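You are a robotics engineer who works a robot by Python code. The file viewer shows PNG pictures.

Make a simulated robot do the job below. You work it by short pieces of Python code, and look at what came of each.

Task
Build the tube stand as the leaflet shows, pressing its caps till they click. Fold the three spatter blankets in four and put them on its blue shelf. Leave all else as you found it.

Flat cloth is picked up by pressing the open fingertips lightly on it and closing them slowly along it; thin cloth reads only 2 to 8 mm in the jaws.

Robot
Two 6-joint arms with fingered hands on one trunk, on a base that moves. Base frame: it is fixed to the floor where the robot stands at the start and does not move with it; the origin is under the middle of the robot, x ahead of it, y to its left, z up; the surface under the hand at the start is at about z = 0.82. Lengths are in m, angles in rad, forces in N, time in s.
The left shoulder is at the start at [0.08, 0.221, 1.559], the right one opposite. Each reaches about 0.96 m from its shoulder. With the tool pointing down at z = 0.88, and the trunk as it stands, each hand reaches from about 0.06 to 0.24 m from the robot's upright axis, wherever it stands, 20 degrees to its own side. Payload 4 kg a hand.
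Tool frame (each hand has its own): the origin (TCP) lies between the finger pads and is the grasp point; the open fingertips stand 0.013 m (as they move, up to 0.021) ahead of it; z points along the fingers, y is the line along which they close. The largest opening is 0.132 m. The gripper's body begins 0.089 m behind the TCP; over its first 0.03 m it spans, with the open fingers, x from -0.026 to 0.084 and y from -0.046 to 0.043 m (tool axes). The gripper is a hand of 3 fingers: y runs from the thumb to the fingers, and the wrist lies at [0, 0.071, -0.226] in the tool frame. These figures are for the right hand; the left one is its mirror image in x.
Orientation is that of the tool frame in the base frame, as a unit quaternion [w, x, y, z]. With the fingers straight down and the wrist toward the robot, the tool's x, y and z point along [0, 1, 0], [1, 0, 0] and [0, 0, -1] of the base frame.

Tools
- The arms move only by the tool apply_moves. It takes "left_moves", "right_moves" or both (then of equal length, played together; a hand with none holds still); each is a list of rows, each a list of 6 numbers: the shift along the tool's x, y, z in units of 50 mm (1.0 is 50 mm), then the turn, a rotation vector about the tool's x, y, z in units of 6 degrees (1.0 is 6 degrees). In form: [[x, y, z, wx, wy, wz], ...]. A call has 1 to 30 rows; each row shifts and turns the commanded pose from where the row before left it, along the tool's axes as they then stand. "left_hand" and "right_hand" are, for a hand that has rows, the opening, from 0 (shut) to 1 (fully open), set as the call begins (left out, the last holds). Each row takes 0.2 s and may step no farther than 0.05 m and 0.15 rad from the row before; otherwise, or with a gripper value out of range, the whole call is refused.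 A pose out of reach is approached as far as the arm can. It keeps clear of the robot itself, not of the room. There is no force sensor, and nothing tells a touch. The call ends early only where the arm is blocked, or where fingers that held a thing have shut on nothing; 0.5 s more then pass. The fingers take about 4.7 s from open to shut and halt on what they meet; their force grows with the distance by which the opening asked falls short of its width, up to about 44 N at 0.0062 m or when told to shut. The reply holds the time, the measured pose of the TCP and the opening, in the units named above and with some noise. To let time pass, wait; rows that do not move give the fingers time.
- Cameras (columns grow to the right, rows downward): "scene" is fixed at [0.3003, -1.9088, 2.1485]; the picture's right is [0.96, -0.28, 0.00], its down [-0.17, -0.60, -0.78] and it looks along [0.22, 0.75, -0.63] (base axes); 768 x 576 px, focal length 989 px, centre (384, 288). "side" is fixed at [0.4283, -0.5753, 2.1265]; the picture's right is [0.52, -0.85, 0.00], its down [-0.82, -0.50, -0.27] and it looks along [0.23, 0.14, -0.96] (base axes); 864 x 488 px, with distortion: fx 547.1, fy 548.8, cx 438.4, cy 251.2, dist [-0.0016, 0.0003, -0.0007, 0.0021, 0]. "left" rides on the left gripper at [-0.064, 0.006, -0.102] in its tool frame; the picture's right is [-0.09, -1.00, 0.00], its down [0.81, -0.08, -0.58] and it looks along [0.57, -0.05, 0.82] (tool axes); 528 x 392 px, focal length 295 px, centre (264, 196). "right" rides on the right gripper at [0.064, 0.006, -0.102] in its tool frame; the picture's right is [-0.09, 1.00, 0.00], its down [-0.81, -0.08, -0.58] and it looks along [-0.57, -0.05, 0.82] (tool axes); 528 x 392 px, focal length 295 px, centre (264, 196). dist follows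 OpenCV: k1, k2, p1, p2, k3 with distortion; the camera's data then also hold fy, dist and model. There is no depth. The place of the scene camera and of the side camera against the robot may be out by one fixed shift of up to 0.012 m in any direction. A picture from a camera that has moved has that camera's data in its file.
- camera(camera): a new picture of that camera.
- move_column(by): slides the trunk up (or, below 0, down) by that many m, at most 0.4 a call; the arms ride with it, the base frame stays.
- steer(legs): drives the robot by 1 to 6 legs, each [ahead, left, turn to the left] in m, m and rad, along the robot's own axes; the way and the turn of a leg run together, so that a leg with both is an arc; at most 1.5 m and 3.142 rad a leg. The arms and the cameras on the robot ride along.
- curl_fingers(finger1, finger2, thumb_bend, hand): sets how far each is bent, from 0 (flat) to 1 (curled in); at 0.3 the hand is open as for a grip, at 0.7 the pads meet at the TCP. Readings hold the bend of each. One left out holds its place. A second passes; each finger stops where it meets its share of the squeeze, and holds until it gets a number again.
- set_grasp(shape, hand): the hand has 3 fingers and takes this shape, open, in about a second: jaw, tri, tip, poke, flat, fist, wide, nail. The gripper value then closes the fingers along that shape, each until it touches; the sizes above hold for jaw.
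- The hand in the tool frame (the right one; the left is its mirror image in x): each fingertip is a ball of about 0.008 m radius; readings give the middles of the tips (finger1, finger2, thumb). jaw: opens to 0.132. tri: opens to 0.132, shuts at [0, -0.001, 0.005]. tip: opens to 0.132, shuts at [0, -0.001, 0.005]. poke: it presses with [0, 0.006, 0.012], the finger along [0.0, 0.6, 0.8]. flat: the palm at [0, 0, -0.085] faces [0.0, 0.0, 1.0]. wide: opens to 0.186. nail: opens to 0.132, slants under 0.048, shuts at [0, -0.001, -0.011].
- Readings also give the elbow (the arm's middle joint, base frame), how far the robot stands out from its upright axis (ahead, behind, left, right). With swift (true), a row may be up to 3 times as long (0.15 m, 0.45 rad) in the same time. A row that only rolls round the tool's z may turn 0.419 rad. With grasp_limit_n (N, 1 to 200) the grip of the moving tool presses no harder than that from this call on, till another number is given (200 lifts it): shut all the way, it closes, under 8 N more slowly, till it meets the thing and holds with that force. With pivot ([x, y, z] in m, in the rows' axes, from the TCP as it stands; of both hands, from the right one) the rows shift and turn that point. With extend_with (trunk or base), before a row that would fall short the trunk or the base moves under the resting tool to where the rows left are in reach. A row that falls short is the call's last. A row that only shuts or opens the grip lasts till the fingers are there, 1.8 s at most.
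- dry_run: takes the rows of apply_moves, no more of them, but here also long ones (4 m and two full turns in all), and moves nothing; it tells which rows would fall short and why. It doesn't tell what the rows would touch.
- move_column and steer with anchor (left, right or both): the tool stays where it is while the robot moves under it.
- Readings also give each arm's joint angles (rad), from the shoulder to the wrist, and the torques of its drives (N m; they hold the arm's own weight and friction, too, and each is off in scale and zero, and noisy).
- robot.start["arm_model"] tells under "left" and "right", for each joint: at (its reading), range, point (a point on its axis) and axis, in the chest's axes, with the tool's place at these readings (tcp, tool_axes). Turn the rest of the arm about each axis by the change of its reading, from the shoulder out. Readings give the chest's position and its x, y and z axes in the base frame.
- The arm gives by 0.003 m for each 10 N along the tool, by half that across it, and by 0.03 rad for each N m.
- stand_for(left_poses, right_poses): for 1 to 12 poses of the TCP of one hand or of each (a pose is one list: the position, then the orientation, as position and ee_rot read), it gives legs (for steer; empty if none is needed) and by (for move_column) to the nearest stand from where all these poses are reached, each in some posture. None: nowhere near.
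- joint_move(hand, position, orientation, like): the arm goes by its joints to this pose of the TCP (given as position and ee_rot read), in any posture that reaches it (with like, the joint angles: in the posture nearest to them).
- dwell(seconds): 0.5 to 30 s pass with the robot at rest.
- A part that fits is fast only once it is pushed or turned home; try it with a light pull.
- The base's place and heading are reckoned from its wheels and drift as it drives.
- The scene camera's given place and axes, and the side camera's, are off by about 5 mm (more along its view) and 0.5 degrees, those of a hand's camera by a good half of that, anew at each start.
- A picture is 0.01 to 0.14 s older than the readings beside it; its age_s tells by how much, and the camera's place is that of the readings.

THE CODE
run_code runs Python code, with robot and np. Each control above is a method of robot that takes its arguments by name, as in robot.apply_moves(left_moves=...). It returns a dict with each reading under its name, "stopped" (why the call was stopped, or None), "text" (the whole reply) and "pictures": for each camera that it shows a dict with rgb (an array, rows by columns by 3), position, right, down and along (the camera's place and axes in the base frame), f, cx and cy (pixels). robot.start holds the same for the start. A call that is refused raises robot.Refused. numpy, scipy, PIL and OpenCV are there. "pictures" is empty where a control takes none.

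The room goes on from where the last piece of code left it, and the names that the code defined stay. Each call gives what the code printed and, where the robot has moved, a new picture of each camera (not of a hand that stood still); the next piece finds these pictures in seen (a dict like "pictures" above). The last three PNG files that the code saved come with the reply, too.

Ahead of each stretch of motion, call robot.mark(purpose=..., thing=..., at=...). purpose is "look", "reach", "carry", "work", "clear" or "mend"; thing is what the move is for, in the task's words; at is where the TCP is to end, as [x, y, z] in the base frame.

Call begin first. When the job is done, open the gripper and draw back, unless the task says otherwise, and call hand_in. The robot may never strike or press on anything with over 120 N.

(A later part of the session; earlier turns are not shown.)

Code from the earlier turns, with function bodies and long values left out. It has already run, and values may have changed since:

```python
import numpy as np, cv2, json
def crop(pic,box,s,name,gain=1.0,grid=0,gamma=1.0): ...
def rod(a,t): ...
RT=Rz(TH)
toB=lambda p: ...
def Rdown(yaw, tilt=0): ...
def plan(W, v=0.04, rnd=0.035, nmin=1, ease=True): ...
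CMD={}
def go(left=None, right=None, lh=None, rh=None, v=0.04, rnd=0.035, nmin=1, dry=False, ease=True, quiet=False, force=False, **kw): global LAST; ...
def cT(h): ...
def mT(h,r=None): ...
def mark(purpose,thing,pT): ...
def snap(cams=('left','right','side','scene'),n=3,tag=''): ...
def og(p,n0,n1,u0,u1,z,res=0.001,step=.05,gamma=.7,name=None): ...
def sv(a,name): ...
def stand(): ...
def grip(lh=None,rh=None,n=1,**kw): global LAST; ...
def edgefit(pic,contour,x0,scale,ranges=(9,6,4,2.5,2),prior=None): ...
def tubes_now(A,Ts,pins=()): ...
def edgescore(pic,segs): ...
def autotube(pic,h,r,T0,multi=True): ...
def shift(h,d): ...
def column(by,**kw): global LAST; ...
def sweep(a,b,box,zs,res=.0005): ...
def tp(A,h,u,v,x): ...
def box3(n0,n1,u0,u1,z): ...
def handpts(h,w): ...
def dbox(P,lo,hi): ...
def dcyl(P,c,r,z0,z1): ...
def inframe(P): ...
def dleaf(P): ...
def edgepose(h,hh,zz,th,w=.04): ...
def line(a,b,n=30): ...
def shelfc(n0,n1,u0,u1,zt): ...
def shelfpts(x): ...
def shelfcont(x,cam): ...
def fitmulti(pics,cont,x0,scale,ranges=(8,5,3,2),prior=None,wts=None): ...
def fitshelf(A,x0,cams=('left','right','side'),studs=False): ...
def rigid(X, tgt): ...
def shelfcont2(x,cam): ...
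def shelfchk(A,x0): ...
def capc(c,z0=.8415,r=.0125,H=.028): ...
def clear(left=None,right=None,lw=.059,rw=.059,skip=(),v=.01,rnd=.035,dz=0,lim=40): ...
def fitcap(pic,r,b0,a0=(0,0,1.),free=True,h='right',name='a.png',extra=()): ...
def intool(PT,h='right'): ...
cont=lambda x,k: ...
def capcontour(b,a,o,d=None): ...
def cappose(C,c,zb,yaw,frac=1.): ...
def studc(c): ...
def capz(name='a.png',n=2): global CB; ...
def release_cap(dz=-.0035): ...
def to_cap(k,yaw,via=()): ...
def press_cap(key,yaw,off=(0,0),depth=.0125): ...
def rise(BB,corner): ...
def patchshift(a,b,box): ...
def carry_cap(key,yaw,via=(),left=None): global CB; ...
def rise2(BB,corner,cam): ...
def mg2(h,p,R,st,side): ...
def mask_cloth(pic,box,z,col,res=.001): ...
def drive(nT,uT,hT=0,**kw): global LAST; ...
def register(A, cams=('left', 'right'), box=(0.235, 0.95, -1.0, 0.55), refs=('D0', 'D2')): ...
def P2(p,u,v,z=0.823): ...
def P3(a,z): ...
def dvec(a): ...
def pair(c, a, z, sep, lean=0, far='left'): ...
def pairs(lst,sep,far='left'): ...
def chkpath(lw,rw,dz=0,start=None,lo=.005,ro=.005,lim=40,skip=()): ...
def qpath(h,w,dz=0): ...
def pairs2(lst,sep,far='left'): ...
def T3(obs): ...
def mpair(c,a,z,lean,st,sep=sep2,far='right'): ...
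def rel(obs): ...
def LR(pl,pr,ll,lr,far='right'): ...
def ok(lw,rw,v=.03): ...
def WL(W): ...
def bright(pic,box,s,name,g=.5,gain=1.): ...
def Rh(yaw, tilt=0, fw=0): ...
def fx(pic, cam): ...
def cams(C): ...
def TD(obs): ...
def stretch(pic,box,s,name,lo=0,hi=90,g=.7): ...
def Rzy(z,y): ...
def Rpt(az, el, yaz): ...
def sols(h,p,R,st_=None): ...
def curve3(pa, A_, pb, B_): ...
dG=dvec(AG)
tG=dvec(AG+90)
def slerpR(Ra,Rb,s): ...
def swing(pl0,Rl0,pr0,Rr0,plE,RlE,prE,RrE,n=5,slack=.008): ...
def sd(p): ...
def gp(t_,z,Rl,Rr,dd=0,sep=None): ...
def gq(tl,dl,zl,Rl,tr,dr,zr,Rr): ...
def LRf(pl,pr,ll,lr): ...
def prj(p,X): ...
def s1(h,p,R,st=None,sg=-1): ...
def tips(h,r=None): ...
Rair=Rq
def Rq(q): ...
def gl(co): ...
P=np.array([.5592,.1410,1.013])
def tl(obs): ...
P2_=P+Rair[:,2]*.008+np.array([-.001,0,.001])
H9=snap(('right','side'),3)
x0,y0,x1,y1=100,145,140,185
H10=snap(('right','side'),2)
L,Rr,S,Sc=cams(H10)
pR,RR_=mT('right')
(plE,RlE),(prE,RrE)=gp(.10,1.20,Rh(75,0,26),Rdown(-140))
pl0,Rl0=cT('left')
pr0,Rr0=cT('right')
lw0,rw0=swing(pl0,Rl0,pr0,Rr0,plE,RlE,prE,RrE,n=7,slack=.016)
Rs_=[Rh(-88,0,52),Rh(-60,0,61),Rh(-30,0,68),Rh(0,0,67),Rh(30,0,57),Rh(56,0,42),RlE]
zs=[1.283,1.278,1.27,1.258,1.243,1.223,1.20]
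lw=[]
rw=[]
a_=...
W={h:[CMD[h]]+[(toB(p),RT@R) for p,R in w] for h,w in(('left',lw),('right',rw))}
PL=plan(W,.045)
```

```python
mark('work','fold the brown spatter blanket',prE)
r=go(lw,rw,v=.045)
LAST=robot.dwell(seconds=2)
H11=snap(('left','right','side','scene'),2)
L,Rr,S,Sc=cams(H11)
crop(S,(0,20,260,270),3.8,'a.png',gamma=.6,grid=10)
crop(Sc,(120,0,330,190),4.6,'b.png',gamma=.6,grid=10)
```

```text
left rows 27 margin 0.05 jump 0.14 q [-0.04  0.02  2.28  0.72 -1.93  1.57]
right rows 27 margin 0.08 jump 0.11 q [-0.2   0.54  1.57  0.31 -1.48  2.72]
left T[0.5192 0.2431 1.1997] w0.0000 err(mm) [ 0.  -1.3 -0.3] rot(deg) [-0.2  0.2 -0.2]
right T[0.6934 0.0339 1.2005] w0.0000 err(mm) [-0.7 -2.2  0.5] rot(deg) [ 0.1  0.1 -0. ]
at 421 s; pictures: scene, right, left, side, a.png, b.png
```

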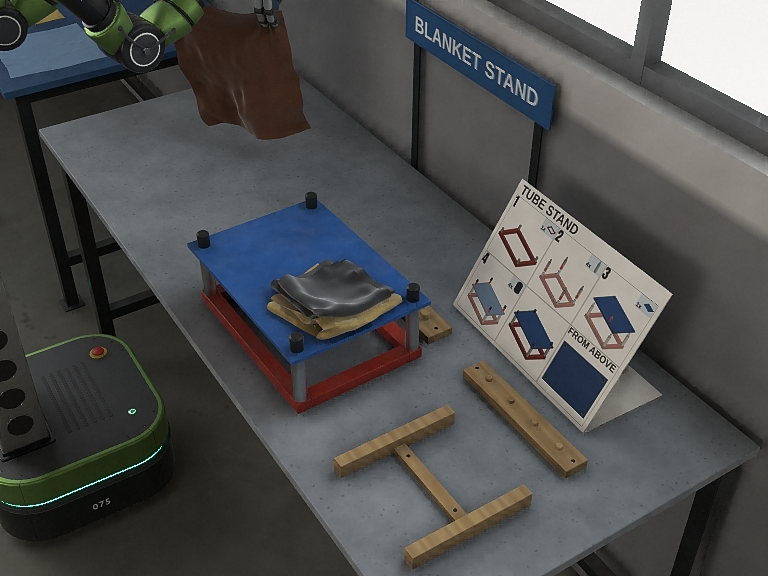

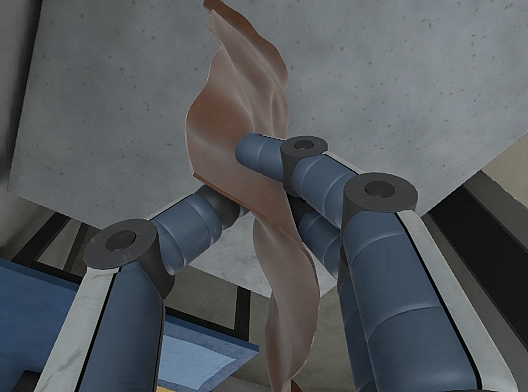

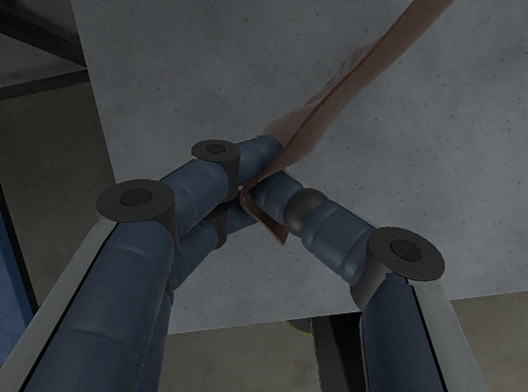

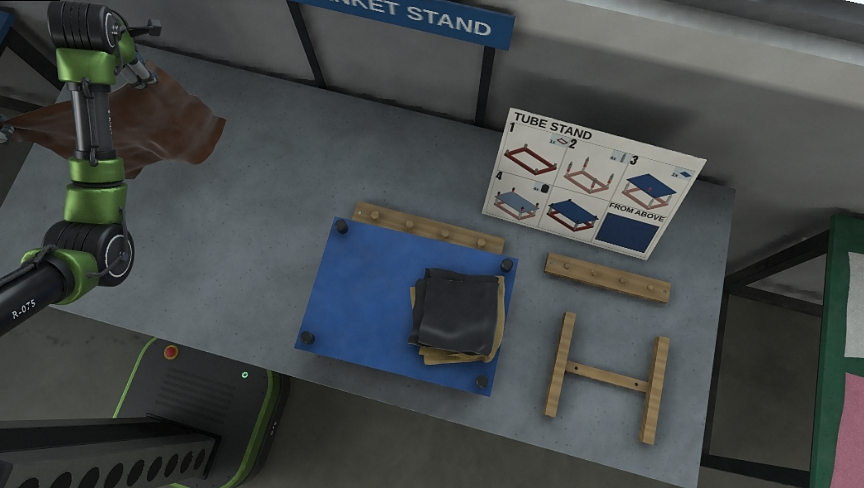

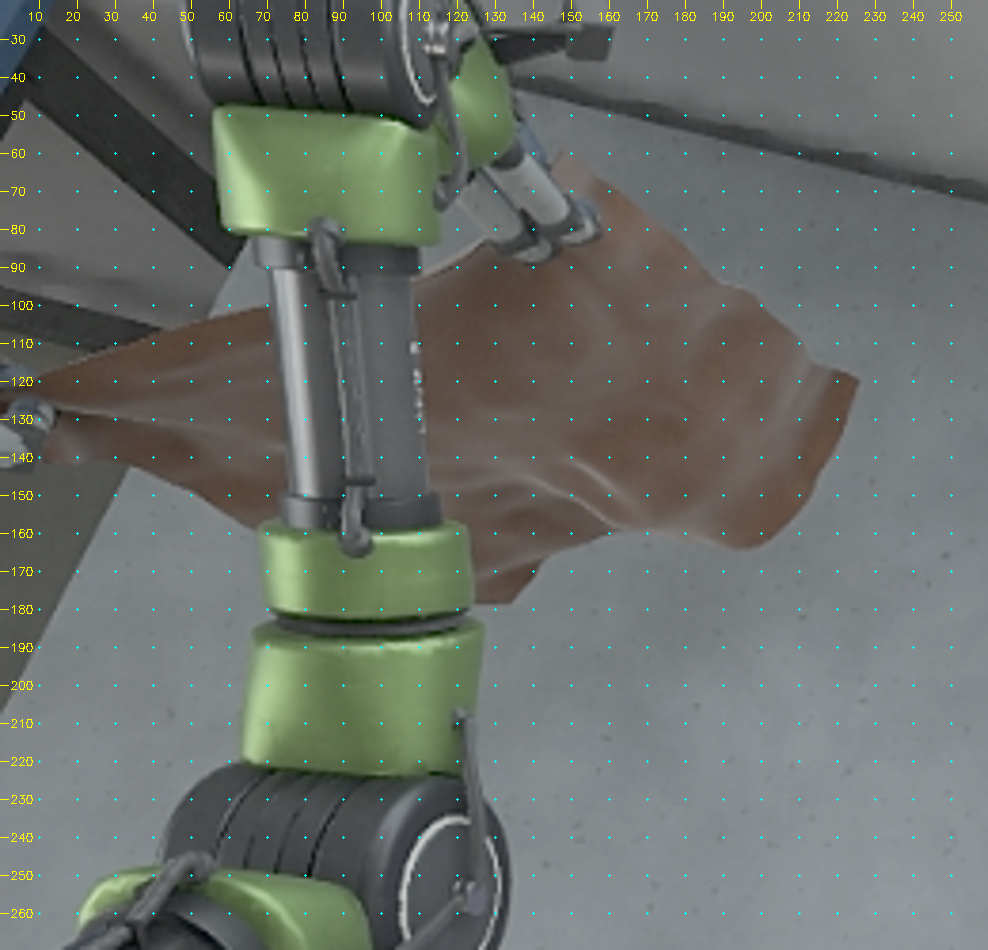

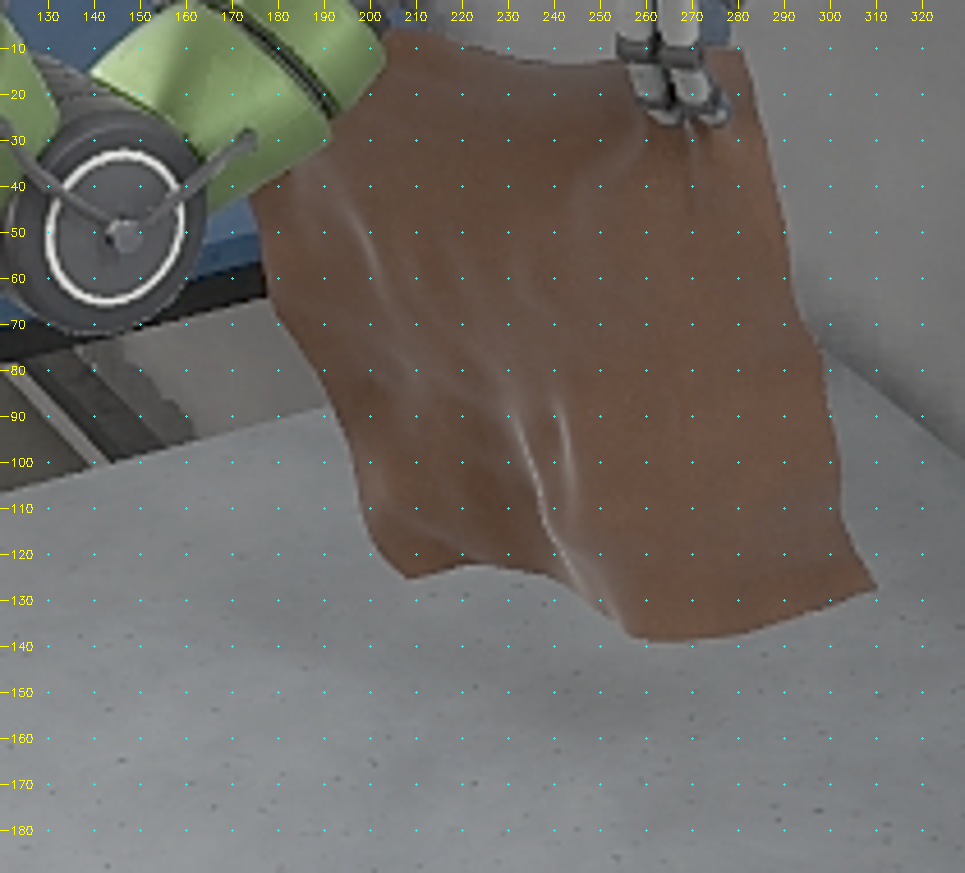

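```python
BR=T3([(S,225.5,120),(Sc,310,127)]); BL=T3([(S,134,178),(Sc,208.5,125)]); TR=T3([(S,147,59.5),(Sc,281,10)]); TR2=T3([(Rr,194,176),(Sc,281,10),(S,147,59.5)])
for nm,X in dict(BR=BR,BL=BL,TR=TR,TR2=TR2).items(): print(nm,X,sd(X[0]))
print('BR-TR',np.linalg.norm(BR[0]-TR2[0]),'BL-BR',np.linalg.norm(BR[0]-BL[0]))
print('bottom edge'); curve3(Sc,[(222,122),(238,125),(248,131),(257,138),(275,138),(293,133)],S,[(134,178),(143,166),(160,160),(178,159),(196,164),(208,156),(219,137),(225.5,120)])
print('top edge'); curve3(Sc,[(210,6),(225,10),(240,13),(252,12.5)],S,[(10,118),(40,107),(70,101),(108,93),(126,84)])
for h in('left','right'): print(h,sd(mT(h)[0]))
print('gray ref'); 
for k in('G9','G10'):
    for h in('left','right'):
        p_=mT(h,globals()[k]['r'])[0]; q_=p_[:2]-[.44,.10]; print(k,h,round(q_@tG,3),round(q_@dG,3),p_[2].round(3))
```

```text
BR (array([0.7713, 0.0171, 0.9158]), array([0.5, 0.5])) t 0.147 d 0.200
BL (array([0.5684, 0.1787, 0.9026]), array([1.6, 1.6])) t 0.095 d -0.054
TR (array([0.7184, 0.0311, 1.2268]), array([0.3, 0.3])) t 0.115 d 0.155
TR2 (array([0.7191, 0.0313, 1.2259]), array([1.3, 0.7, 0.8])) t 0.116 d 0.156
BR-TR 0.3147832428830989 BL-BR 0.259725258686944
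bottom edge
    [0.5995 0.1683 0.907 ] [0. 0.]
    [0.6292 0.1381 0.9043] [0.2 0.2]
    [0.6442 0.1126 0.8952] [0.1 0.1]
    [0.6482 0.0686 0.8957] [0.1 0.1]
    [0.677  0.0239 0.9093] [0.3 0.3]
    [0.7223 0.0161 0.9136] [0.2 0.2]
top edge
    [0.5928 0.1446 1.2227] [0. 0.]
    [0.6144 0.1092 1.2212] [0.1 0.1]
    [0.6351 0.0724 1.2229] [0.1 0.1]
    [0.6542 0.0482 1.2288] [0.1 0.1]
left t 0.099 d -0.135
right t 0.098 d 0.137
gray ref
G9 left -0.09 -0.122 0.979
G9 right -0.091 0.152 0.978
G10 left 0.053 -0.165 0.848
G10 right 0.072 0.109 0.852
at 421 s; pictures: none, as the robot has not moved
```

```python
for i in range(3):
    p_=fx(robot.camera(camera='scene')['pictures']['scene'],'scene')
    a_=p_['rgb'][100:150,180:330].astype(int); msk=(a_[...,0]-a_[...,2])>18
    ys,xs=np.nonzero(msk[20:]); print(xs.min()+180,xs.max()+180)
def Rt(yaw,lean,az=40):
    # Rdown(yaw) with the fingers leaning toward azimuth az
    return rod(np.r_[dvec(az+90),0],-np.radians(lean))@Rdown(yaw)
print(Rt(60,20)[:,2])
for z_,t_ in((1.13,.135),(1.10,.10),(1.02,-.04),(.97,-.09)):
    pl_=gp(t_,z_,None,None,sep=.278)[0][0]
    print(z_,pl_.round(3))
    for yaw in(50,62,75): print('   ',yaw,' | '.join('%d '%l_+s1('left',pl_,Rt(yaw,l_))[:7] for l_ in(10,20,30,40)))
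```

```text
204 308
204 308
204 308
[ 0.262   0.2198 -0.9397]
1.13 [0.544 0.269 1.13 ]
    50 10 m-0.29  | 20 m-0.21  | 30 m-0.11  | 40 m0.02 e
    62 10 m-0.18  | 20 m-0.09  | 30 m0.01 e | 40 m0.15 e
    75 10 m-0.04  | 20 m0.04 e | 30 m0.16 e | 40 m0.30 e
1.1 [0.517 0.247 1.1  ]
    50 10 m-0.21  | 20 m-0.13  | 30 m-0.02  | 40 m0.11 e
    62 10 m-0.09  | 20 m-0.00  | 30 m0.11 e | 40 m0.24 e
    75 10 m0.04 e | 20 m0.14 e | 30 m0.26 e | 40 m0.40 e
1.02 [0.41  0.157 1.02 ]
    50 10 m0.11 e | 20 m0.20 e | 30 m0.28 e | 40 m0.36 e
    62 10 m0.24 e | 20 m0.34 e | 30 m0.43 e | 40 m0.50 e
    75 10 m0.40 e | 20 m0.50 e | 30 m0.54 e | 40 m0.56 e
0.97 [0.372 0.125 0.97 ]
    50 10 m0.31 e | 20 m0.39 e | 30 m0.46 e | 40 m0.50 e
    62 10 m0.45 e | 20 m0.53 e | 30 m0.60 e | 40 m0.64 e
    75 10 m0.60 e | 20 m0.65 e | 30 m0.67 e | 40 m0.71 e
at 421 s; pictures: none, as the robot has not moved
```

```python
sepG=.278
W_=[gp(.125,1.17,Rt(75,26,25),Rdown(-140)),gp(.135,1.14,Rt(76,25,50),Rdown(-140))]
lw,rw=WL(W_)
qpath('left',lw); clear(lw,rw,.005,.005)
if ok(lw,rw,.02):
    mark('work','fold the brown spatter blanket',rw[-1][0])
    go(lw,rw,v=.02)
H12=snap(('left','right','side','scene'),2)
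L,Rr,S,Sc=cams(H12)
crop(S,(0,20,260,270),3.8,'a.png',gamma=.6,grid=10)
crop(Sc,(120,0,330,190),4.6,'b.png',gamma=.6,grid=10)
```

```text
left [0.536 0.263 1.17 ] [-0.11  0.06  2.18  0.49 -1.94  1.54] m 0.07 ec 0.24
   left [0.544 0.269 1.14 ] [-0.17  0.12  2.02  0.35 -1.98  1.59] m 0.03 ec 0.25
left margin 0.03 jump 0.04 elbow 0.229 {}
right margin 0.28 jump 0.04 elbow 0.375 {}
hand-hand 154
dry: OK 8
left rows 8 margin 0.03 jump 0.07 q [-0.17  0.12  2.02  0.35 -1.98  1.59]
right rows 8 margin 0.28 jump 0.05 q [-0.22  0.57  1.33  0.31 -1.28  2.68]
left T[0.5438 0.2681 1.1397] w0.0000 err(mm) [-0.3 -1.2 -0.3] rot(deg) [-0.  -0.2  0.3]
right T[0.7217 0.0552 1.1407] w0.0000 err(mm) [-1.1 -1.1  0.7] rot(deg) [ 0.1  0.1 -0. ]
at 426 s; pictures: scene, right, left, side, a.png, b.png
```

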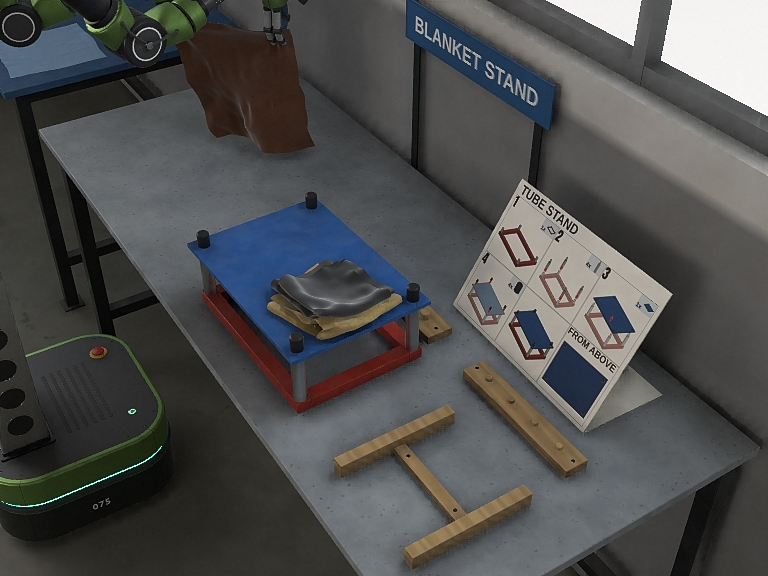

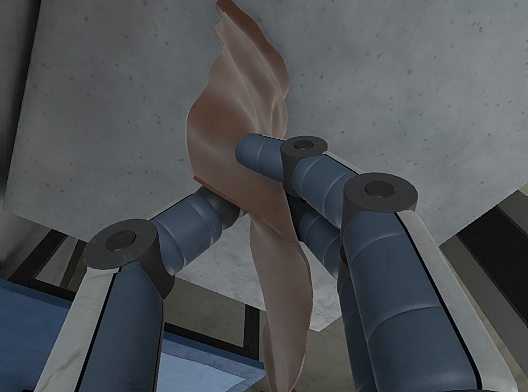

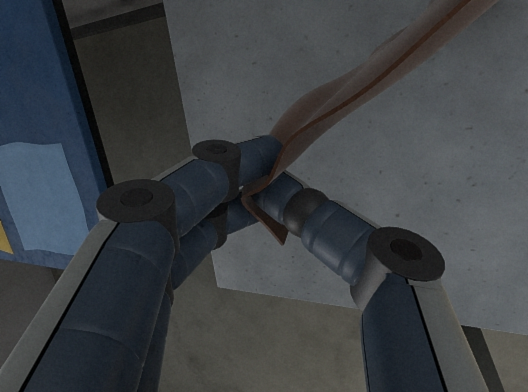

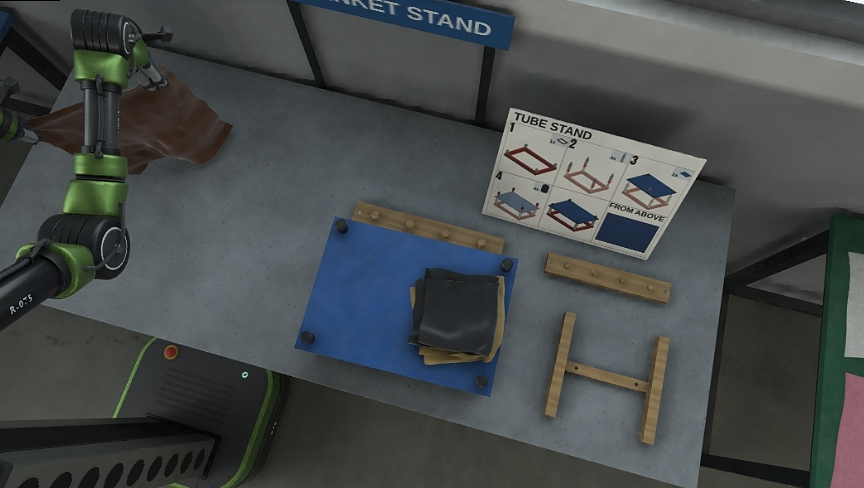

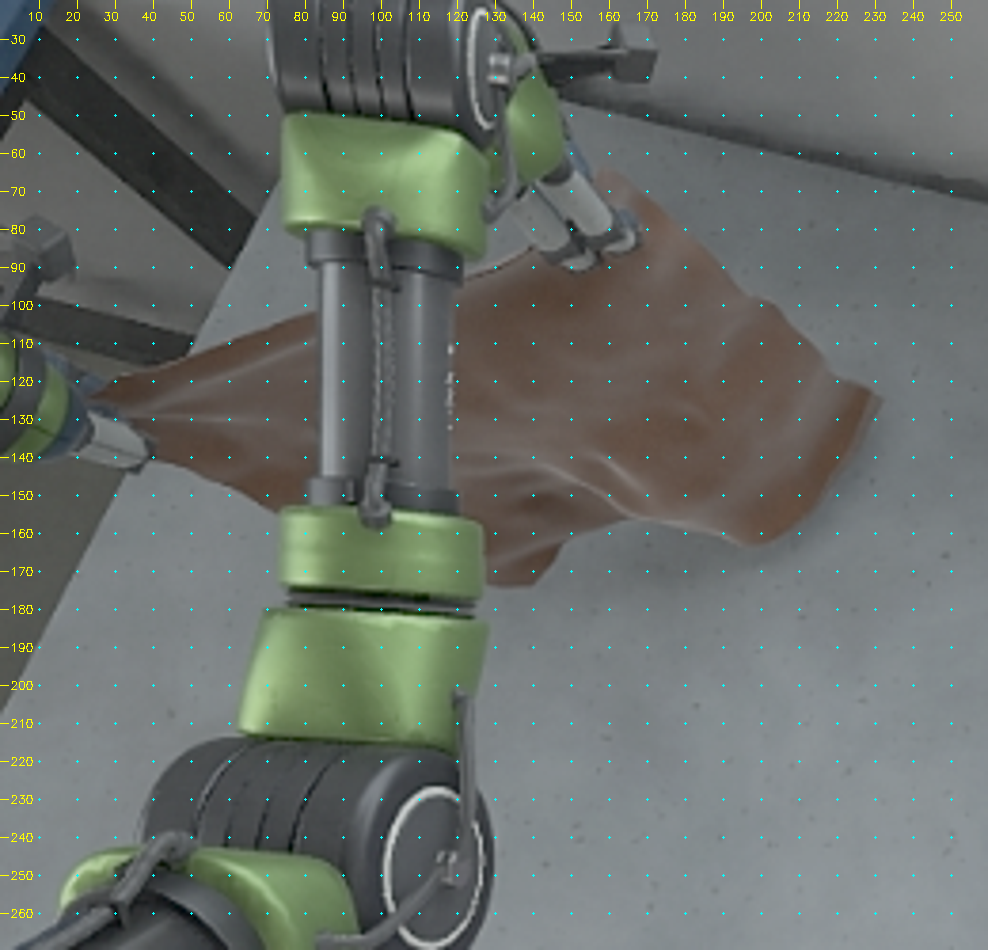

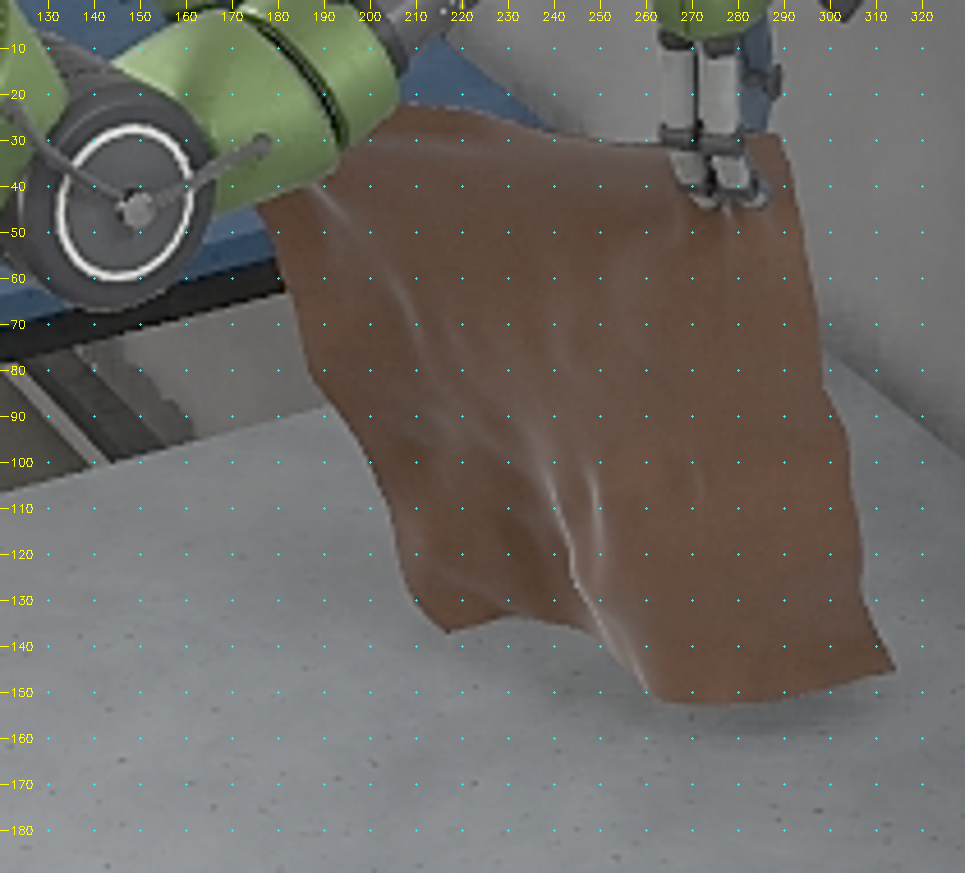

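```python
for nm,o in dict(BL=[(S,140,173),(Sc,216.5,137)],BR=[(S,231,124.5),(Sc,314,145)],B1=[(S,198,163),(Sc,262,151.5)]).items():
    X=T3(o); print(nm,X,sd(X[0]))
Rr_=Rdown(-140)
W_=[gp(.125,1.12,Rt(74,24,48),Rr_,0.),gp(.095,1.10,Rt(72,22,45),Rr_,.005),gp(.04,1.068,Rt(66,18,45),Rr_,.015),gp(-.04,1.015,Rt(56,14,45),Rr_,.028),gp(-.085,.975,Rt(50,10,45),Rr_,.032)]
lw,rw=WL(W_)
qpath('left',lw); qpath('right',rw); clear(lw,rw,.005,.005)
if ok(lw,rw,.025):
    mark('work','fold the brown spatter blanket',rw[-1][0])
    go(lw,rw,v=.025)
H13=snap(('left','right','side','scene'),2)
L,Rr,S,Sc=cams(H13)
crop(S,(20,90,280,320),3.8,'a.png',gamma=.6,grid=10)
crop(Sc,(100,50,330,220),4.4,'b.png',gamma=.6,grid=10)
```

```text
BL (array([0.5996, 0.2124, 0.8422]), array([2.6, 2.6])) t 0.141 d -0.060
BR (array([0.7909, 0.0371, 0.8485]), array([1.1, 1.1])) t 0.175 d 0.198
B1 (array([0.665 , 0.0777, 0.8476]), array([2.4, 2.4])) t 0.105 d 0.085
   left [0.536 0.263 1.12 ] [-0.18  0.09  2.01  0.37 -1.94  1.56] m 0.07 ec 0.24
   left [0.517 0.24  1.1  ] [-0.22  0.04  2.01  0.39 -1.9   1.57] m 0.11 ec 0.23
   left [0.481 0.197 1.068] [-0.32 -0.01  1.97  0.43 -1.87  1.58] m 0.14 ec 0.21
   left [0.428 0.135 1.015] [-0.5  -0.05  1.86  0.47 -1.79  1.56] m 0.22 ec 0.20
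   left [0.396 0.103 0.975] [-0.58 -0.06  1.75  0.53 -1.72  1.51] m 0.29 ec 0.20
   right [0.715 0.05  1.12 ] [-0.21  0.53  1.34  0.32 -1.25  2.66] m 0.34 ec 0.37
   right [0.695 0.027 1.1  ] [-0.18  0.45  1.41  0.34 -1.25  2.62] m 0.38 ec 0.35
   right [ 0.66  -0.016  1.068] [-0.11  0.32  1.51  0.38 -1.25  2.55] m 0.46 ec 0.32
   right [ 0.607 -0.078  1.015] [ 0.02  0.15  1.59  0.46 -1.21  2.39] m 0.62 ec 0.27
   right [ 0.575 -0.11   0.975] [ 0.1   0.07  1.57  0.52 -1.17  2.26] m 0.74 ec 0.25
left margin 0.04 jump 0.02 elbow 0.197 {}
right margin 0.33 jump 0.03 elbow 0.248 {}
hand-hand 146
dry: OK 13
left rows 13 margin 0.05 jump 0.04 q [-0.58 -0.06  1.75  0.53 -1.72  1.51]
right rows 13 margin 0.33 jump 0.05 q [ 0.1   0.07  1.57  0.52 -1.17  2.26]
left T[0.3965 0.1012 0.9756] w0.0000 err(mm) [ 0.4 -2.2  0.6] rot(deg) [0.1 0.1 0.3]
right T[ 0.573  -0.1118  0.9754] w0.0000 err(mm) [-1.8 -2.2  0.4] rot(deg) [ 0.2  0.  -0. ]
at 429 s; pictures: scene, right, left, side, a.png, b.png
```

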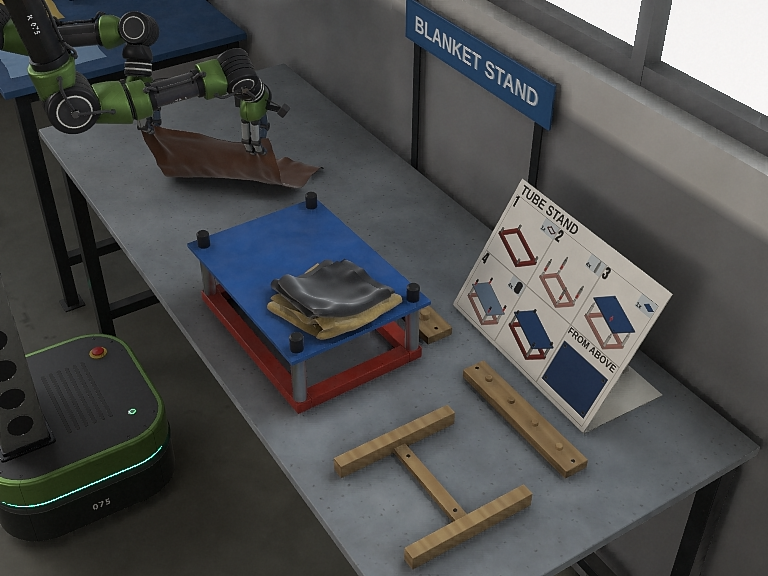

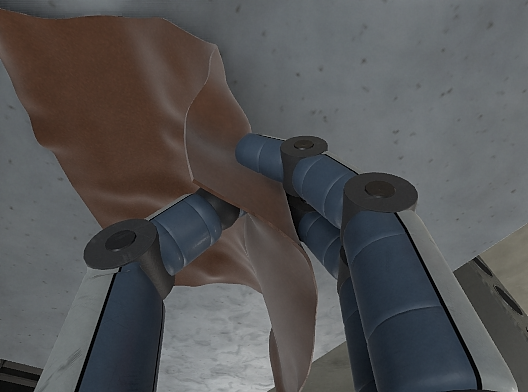

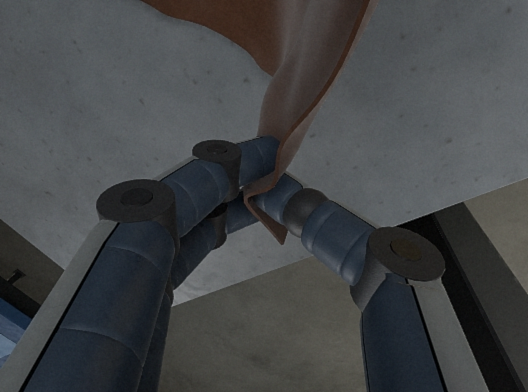

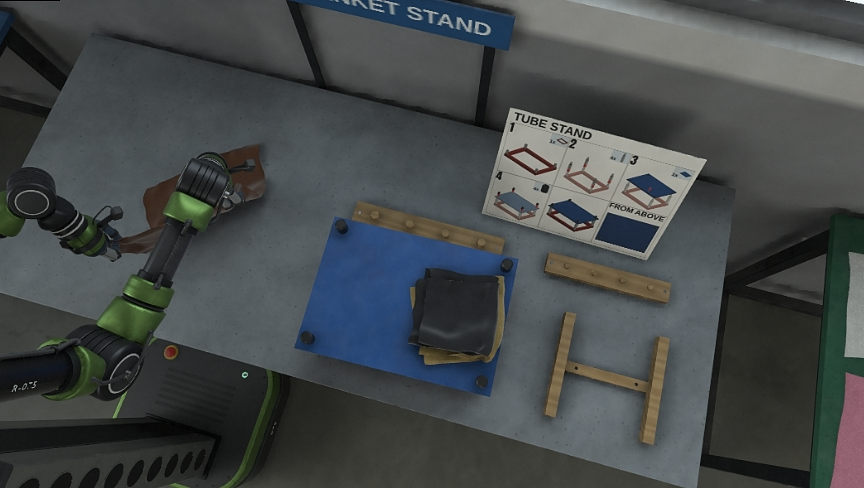

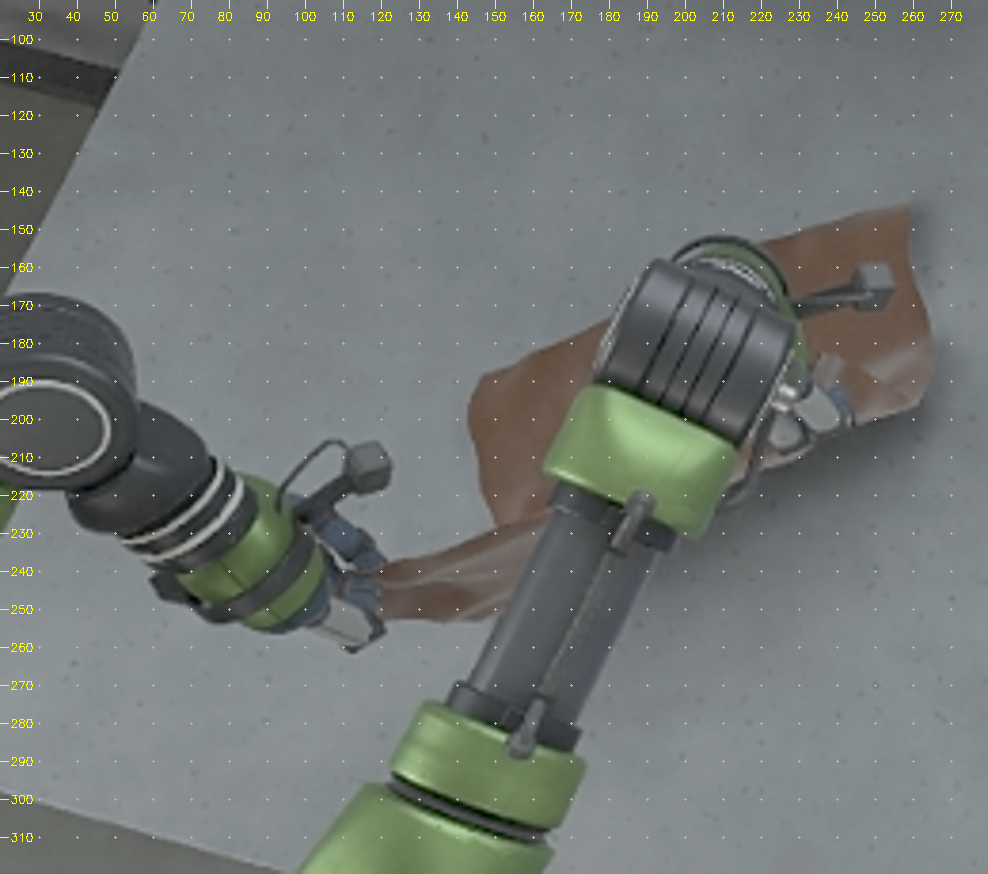

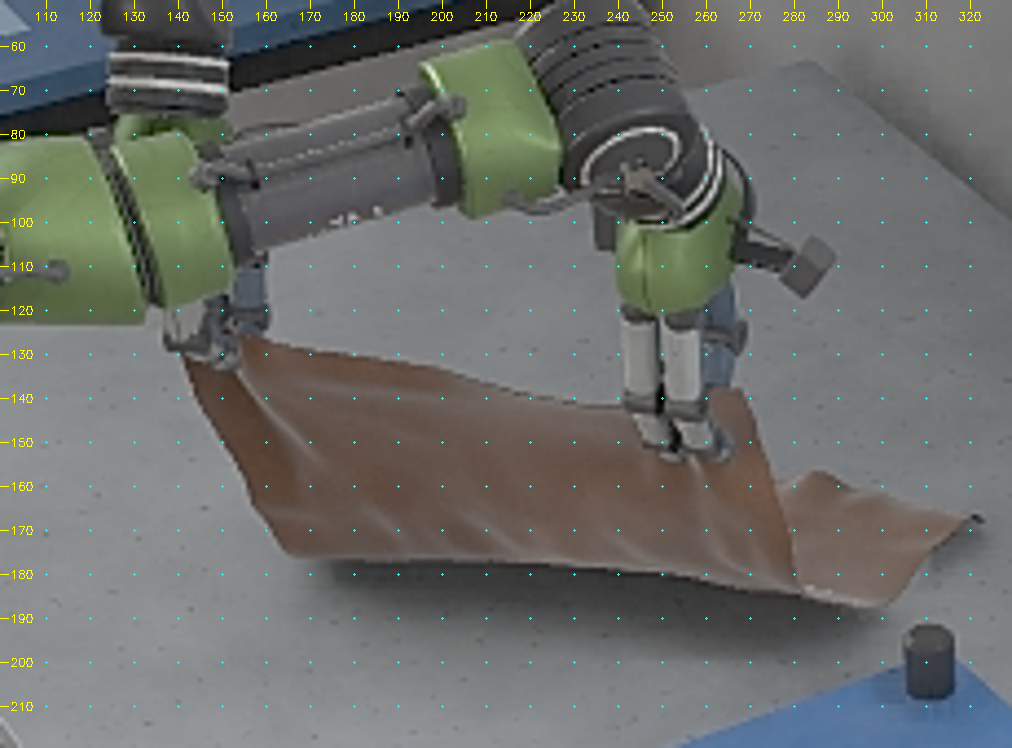

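```python
X=T3([(S,259,143.5),(Sc,322,167)]); print('BR',X,sd(X[0]))
for nm,(u_,v_) in dict(BL=(146.5,189),BL2=(143,198),Ledge=(150,227),B1=(178,174),B2=(222,153),Redge=(260,166),Redge2=(265,186)).items():
    p_=P2(S,u_,v_,.828); print(nm,p_,sd(p_))
for nm,(u_,v_) in dict(l1=(143,0),l2=(175,17),l3=(225,36),l4=(270,72)).items():
    p_=P2(L,u_,v_,.828); print(nm,p_,sd(p_))
for nm,(u_,v_) in dict(r1=(0,8),r2=(75,17),r3=(160,17),r4=(0,60),r5=(38,143),r6=(100,222),r7=(180,285),r8=(255,283)).items():
    p_=P2(Rr,u_,v_,.83); print(nm,p_,sd(p_))
for h in('left','right'): print(h,sd(mT(h)[0]))
X=T3([(Rr,197,186),(Sc,268,138)]); print('TR',X,sd(X[0]))
a_=og(S,.35,.85,-.2,.3,.828,res=.001); b_=og(Rr,.35,.85,-.2,.3,.828,res=.001); sv(np.hstack([a_,b_]),'a.png')
crop(S,(125,160,200,240),10,'b.png',gamma=.6,grid=5)
```

```text
BR (array([ 0.767 , -0.0462,  0.8343]), array([0.2, 0.2])) t 0.103 d 0.246
BL [0.5699 0.1867 0.828 ] t 0.102 d -0.059
BL2 [0.5448 0.1849 0.828 ] t 0.081 d -0.074
Ledge [0.4787 0.1354 0.828 ] t -0.001 d -0.078
B1 [0.6307 0.1259 0.828 ] t 0.109 d 0.027
B2 [0.7173 0.0396 0.828 ] t 0.120 d 0.148
Redge [ 0.7107 -0.0691  0.828 ] t 0.045 d 0.227
Redge2 [ 0.6625 -0.1016  0.828 ] t -0.013 d 0.221
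l1 [0.5143 0.1625 0.828 ] t 0.044 d -0.076
l2 [0.4922 0.149  0.828 ] t 0.018 d -0.080
l3 [0.4607 0.1241 0.828 ] t -0.022 d -0.081
l4 [0.4207 0.1089 0.828 ] t -0.063 d -0.095
r1 [ 0.7552 -0.0505  0.83  ] t 0.091 d 0.242
r2 [ 0.7101 -0.0749  0.83  ] t 0.041 d 0.231
r3 [ 0.6598 -0.1096  0.83  ] t -0.020 d 0.226
r4 [ 0.7504 -0.0125  0.83  ] t 0.112 d 0.209
r5 [0.712  0.0459 0.83  ] t 0.120 d 0.140
r6 [0.637  0.1086 0.83  ] t 0.103 d 0.044
r7 [0.5182 0.1579 0.83  ] t 0.044 d -0.070
r8 [0.4397 0.0989 0.83  ] t -0.054 d -0.076
left t -0.086 d -0.105
right t -0.088 d 0.172
TR (array([ 0.5972, -0.1133,  1.001 ]), array([0.1, 0.1])) t -0.070 d 0.188
at 429 s; pictures: a.png, b.png
```

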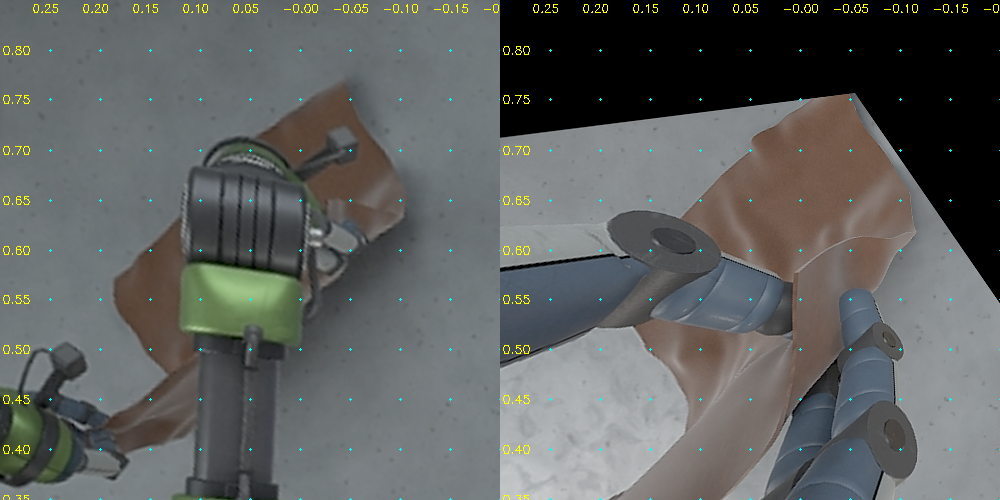

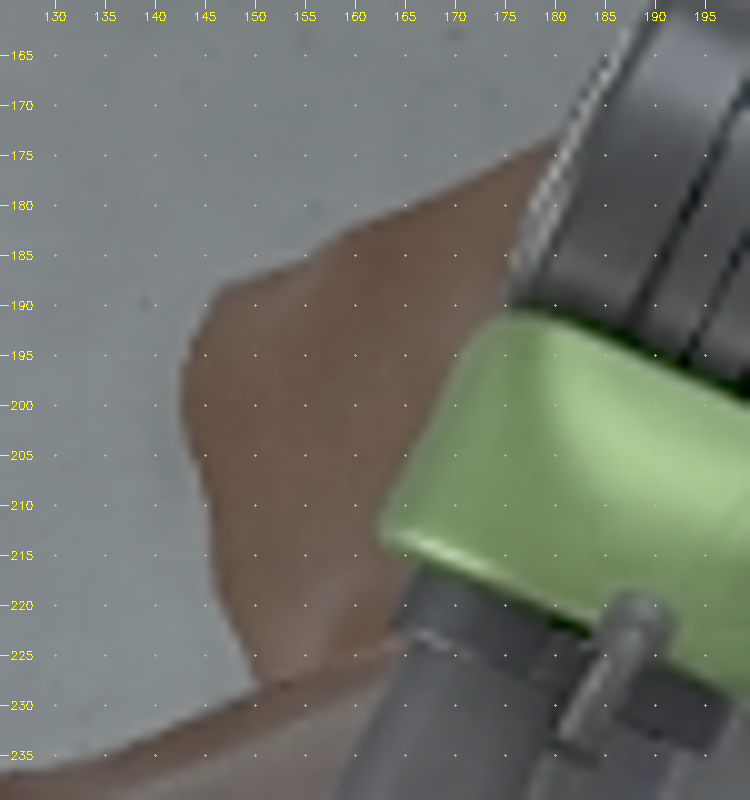

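```python
def Rb(yaw,lean): return Rt(yaw,-lean,40)
arc=[(-.085,.975,.032,Rt(50,10,45),Rr_),(-.03,.968,.048,Rt(50,4),Rr_),(.02,.943,.066,Rb(50,3),Rb(-140,3)),(.058,.90,.082,Rb(50,8),Rb(-140,8)),(.079,.85,.09,Rb(50,13),Rb(-140,12))]
s0=stand()
for dz in(0,-.06,-.09,-.12):
    st_=(s0[0],s0[1],s0[2],s0[3]+dz); print(dz)
    for t_,z_,d_,Rl_,Rr2 in arc:
        (a_,_),(b_,_)=gp(t_,z_,Rl_,Rr2,d_); print('   ',t_,s1('left',a_,Rl_,st_),'|',s1('right',b_,Rr2,st_))
```

```text
0
    -0.085 m0.29 ec0.20 [-0.59 -0.07  1.75  0.53 -1.72  1.52] | m0.74 ec0.24 [ 0.1   0.06  1.58  0.52 -1.17  2.26]
    -0.03 m0.21 ec0.22 [-0.41  0.04  1.59  0.62 -1.79  1.36] | m0.72 ec0.29 [ 0.04  0.2   1.39  0.51 -1.09  2.29]
    0.02 m0.19 ec0.27 [-0.27  0.21  1.29  0.69 -1.81  1.2 ] | m0.72 ec0.35 [-0.01  0.4   1.04  0.48 -0.97  2.29]
    0.058 m0.29 ec0.34 [-0.2   0.42  0.82  0.7  -1.71  1.  ] | none
    0.079 none | none
-0.06
    -0.085 m0.14 ec0.20 [-0.59 -0.05  1.91  0.55 -1.87  1.61] | m0.66 ec0.25 [ 0.1   0.07  1.75  0.49 -1.32  2.35]
    -0.03 m0.07 ec0.22 [-0.41  0.05  1.76  0.65 -1.93  1.47] | m0.63 ec0.29 [ 0.04  0.2   1.56  0.47 -1.24  2.38]
    0.02 m0.06 ec0.27 [-0.27  0.19  1.48  0.73 -1.95  1.33] | m0.62 ec0.34 [-0.01  0.37  1.26  0.43 -1.14  2.38]
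    0.058 m0.12 ec0.32 [-0.2   0.35  1.12  0.74 -1.88  1.15] | m0.66 ec0.40 [-0.05  0.59  0.78  0.4  -0.95  2.34]
    0.079 m0.29 ec0.39 [-0.15  0.59  0.54  0.73 -1.72  0.91] | none
-0.09
    -0.085 m0.07 ec0.20 [-0.59 -0.03  1.98  0.57 -1.94  1.66] | m0.61 ec0.25 [ 0.1   0.08  1.82  0.48 -1.4   2.39]
    -0.03 m0.01 ec0.23 [-0.41  0.07  1.83  0.67 -2.    1.53] | m0.59 ec0.29 [ 0.04  0.21  1.64  0.46 -1.32  2.42]
    0.02 m-0.01 ec0.27 [-0.27  0.2   1.57  0.75 -2.02  1.39] | m0.58 ec0.34 [-0.01  0.37  1.35  0.41 -1.22  2.42]
    0.058 m0.05 ec0.32 [-0.2   0.33  1.23  0.76 -1.95  1.22] | m0.61 ec0.39 [-0.05  0.56  0.93  0.37 -1.06  2.39]
    0.079 m0.17 ec0.37 [-0.15  0.5   0.78  0.76 -1.83  1.02] | none
-0.12
    -0.085 m-0.01 ec0.20 [-0.59 -0.01  2.04  0.59 -2.02  1.71] | m0.54 ec0.26 [ 0.1   0.1   1.89  0.48 -1.47  2.43]
    -0.03 m-0.06 ec0.23 [-0.41  0.09  1.9   0.7  -2.07  1.59] | m0.55 ec0.30 [ 0.04  0.23  1.7   0.45 -1.39  2.45]
    0.02 m-0.07 ec0.27 [-0.27  0.21  1.64  0.78 -2.08  1.46] | m0.55 ec0.34 [-0.01  0.37  1.43  0.4  -1.3   2.45]
    0.058 m-0.01 ec0.31 [-0.2   0.33  1.32  0.79 -2.02  1.29] | m0.57 ec0.39 [-0.05  0.55  1.04  0.35 -1.15  2.43]
    0.079 m0.09 ec0.36 [-0.15  0.46  0.94  0.78 -1.92  1.11] | m0.44 ec0.45 [-0.08  0.78  0.48  0.36 -0.88  2.36]
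at 429 s; pictures: none, as the robot has not moved
```

```python
arc=[(-.03,.968,.048,Rt(60,8),Rr_),(.02,.943,.066,Rt(63,2),Rb(-140,3)),(.058,.90,.082,Rb(60,6),Rb(-140,8)),(.079,.85,.09,Rb(54,12),Rb(-140,12))]
st_=(s0[0],s0[1],s0[2],s0[3]-.125)
for t_,z_,d_,Rl_,Rr2 in arc:
    (a_,_),(b_,_)=gp(t_,z_,Rl_,Rr2,d_); print('   ',t_,s1('left',a_,Rl_,st_),'|',s1('right',b_,Rr2,st_))
W_=[gp(t_,z_,Rl_,Rr2,d_) for t_,z_,d_,Rl_,Rr2 in arc]
lw,rw=WL(W_[:2]); clear(lw,rw,.005,.005); print(ok(lw,rw,.022))
```

```text
-0.03 m0.05 ec0.22 [-0.44  0.04  1.97  0.62 -1.96  1.72] | m0.54 ec0.30 [ 0.04  0.23  1.71  0.45 -1.41  2.46]
    0.02 m0.08 ec0.25 [-0.3   0.15  1.76  0.71 -1.93  1.64] | m0.54 ec0.34 [-0.01  0.38  1.44  0.4  -1.31  2.46]
    0.058 m0.08 ec0.30 [-0.2   0.28  1.42  0.79 -1.93  1.45] | m0.56 ec0.39 [-0.05  0.54  1.06  0.35 -1.16  2.44]
    0.079 m0.11 ec0.35 [-0.15  0.43  1.02  0.8  -1.9   1.19] | m0.49 ec0.44 [-0.08  0.76  0.53  0.35 -0.91  2.37]
left margin 0.29 jump 0.05 elbow 0.198 {}
right margin 0.71 jump 0.07 elbow 0.253 {}
hand-hand 147
dry: OK 7
True
at 429 s; pictures: scene, side
```

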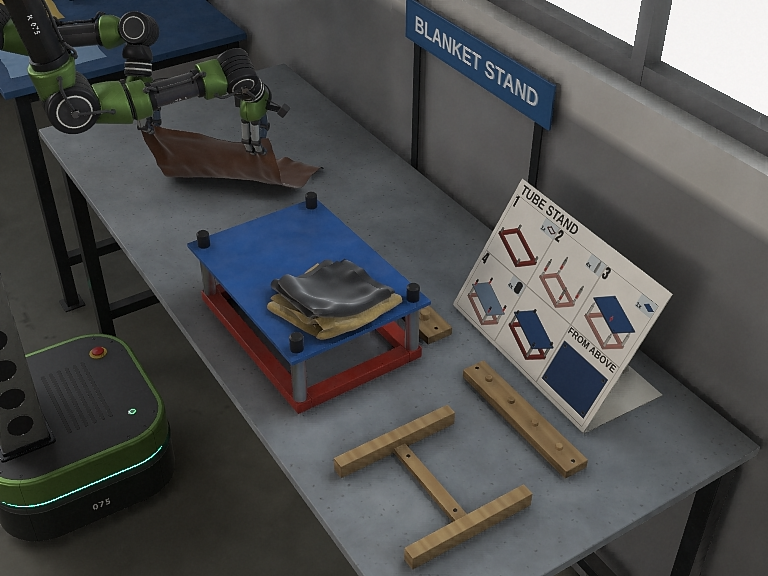

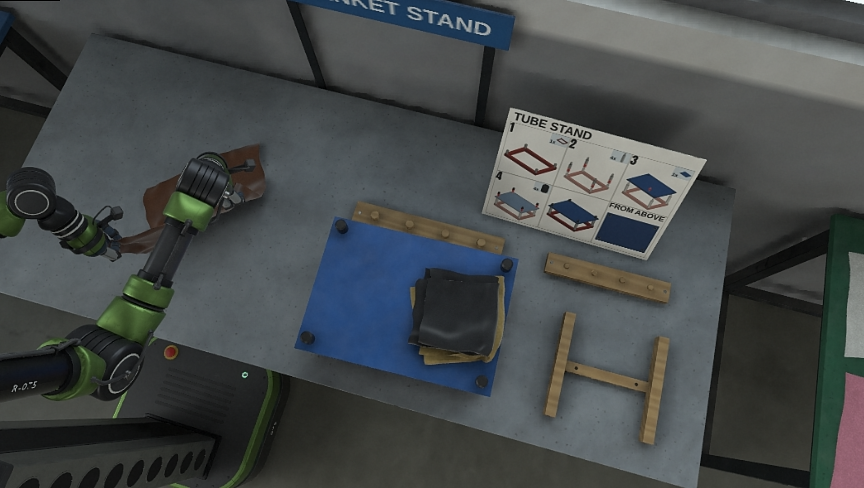

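```python
mark('work','fold the brown spatter blanket',W_[-1][1][0])
r=go(lw,rw,v=.022)
if not r['stopped']:
    r=column(-.125,anchor='both')
    if r['stopped']: print(r['text'][:600])
H14=snap(('left','right','side','scene'),2)
L,Rr,S,Sc=cams(H14)
crop(S,(60,90,320,300),3.8,'a.png',gamma=.6,grid=10)
crop(Sc,(140,50,370,220),4.4,'b.png',gamma=.6,grid=10)
```

```text
left rows 7 margin 0.29 jump 0.09 q [-0.29  0.14  1.4   0.66 -1.65  1.39]
right rows 7 margin 0.71 jump 0.12 q [-0.02  0.42  1.01  0.48 -0.96  2.28]
left T[0.4983 0.1428 0.9431] w0.0000 err(mm) [-0.1 -2.   0.1] rot(deg) [-0.1  0.1  0. ]
right T[ 0.6756 -0.07    0.9432] w0.0000 err(mm) [-1.5 -1.8  0.2] rot(deg) [-0.  -0.1  0.1]
left T[0.4982 0.1427 0.9435] w0.0000 err(mm) [-0.2 -2.1  0.5] rot(deg) [-0.3  0.   0.1]
right T[ 0.6762 -0.0697  0.9439] w0.0000 err(mm) [-0.9 -1.5  0.9] rot(deg) [ 0.1 -0.1 -0. ]
chest 1.4605
at 434 s; pictures: scene, right, left, side, a.png, b.png
```

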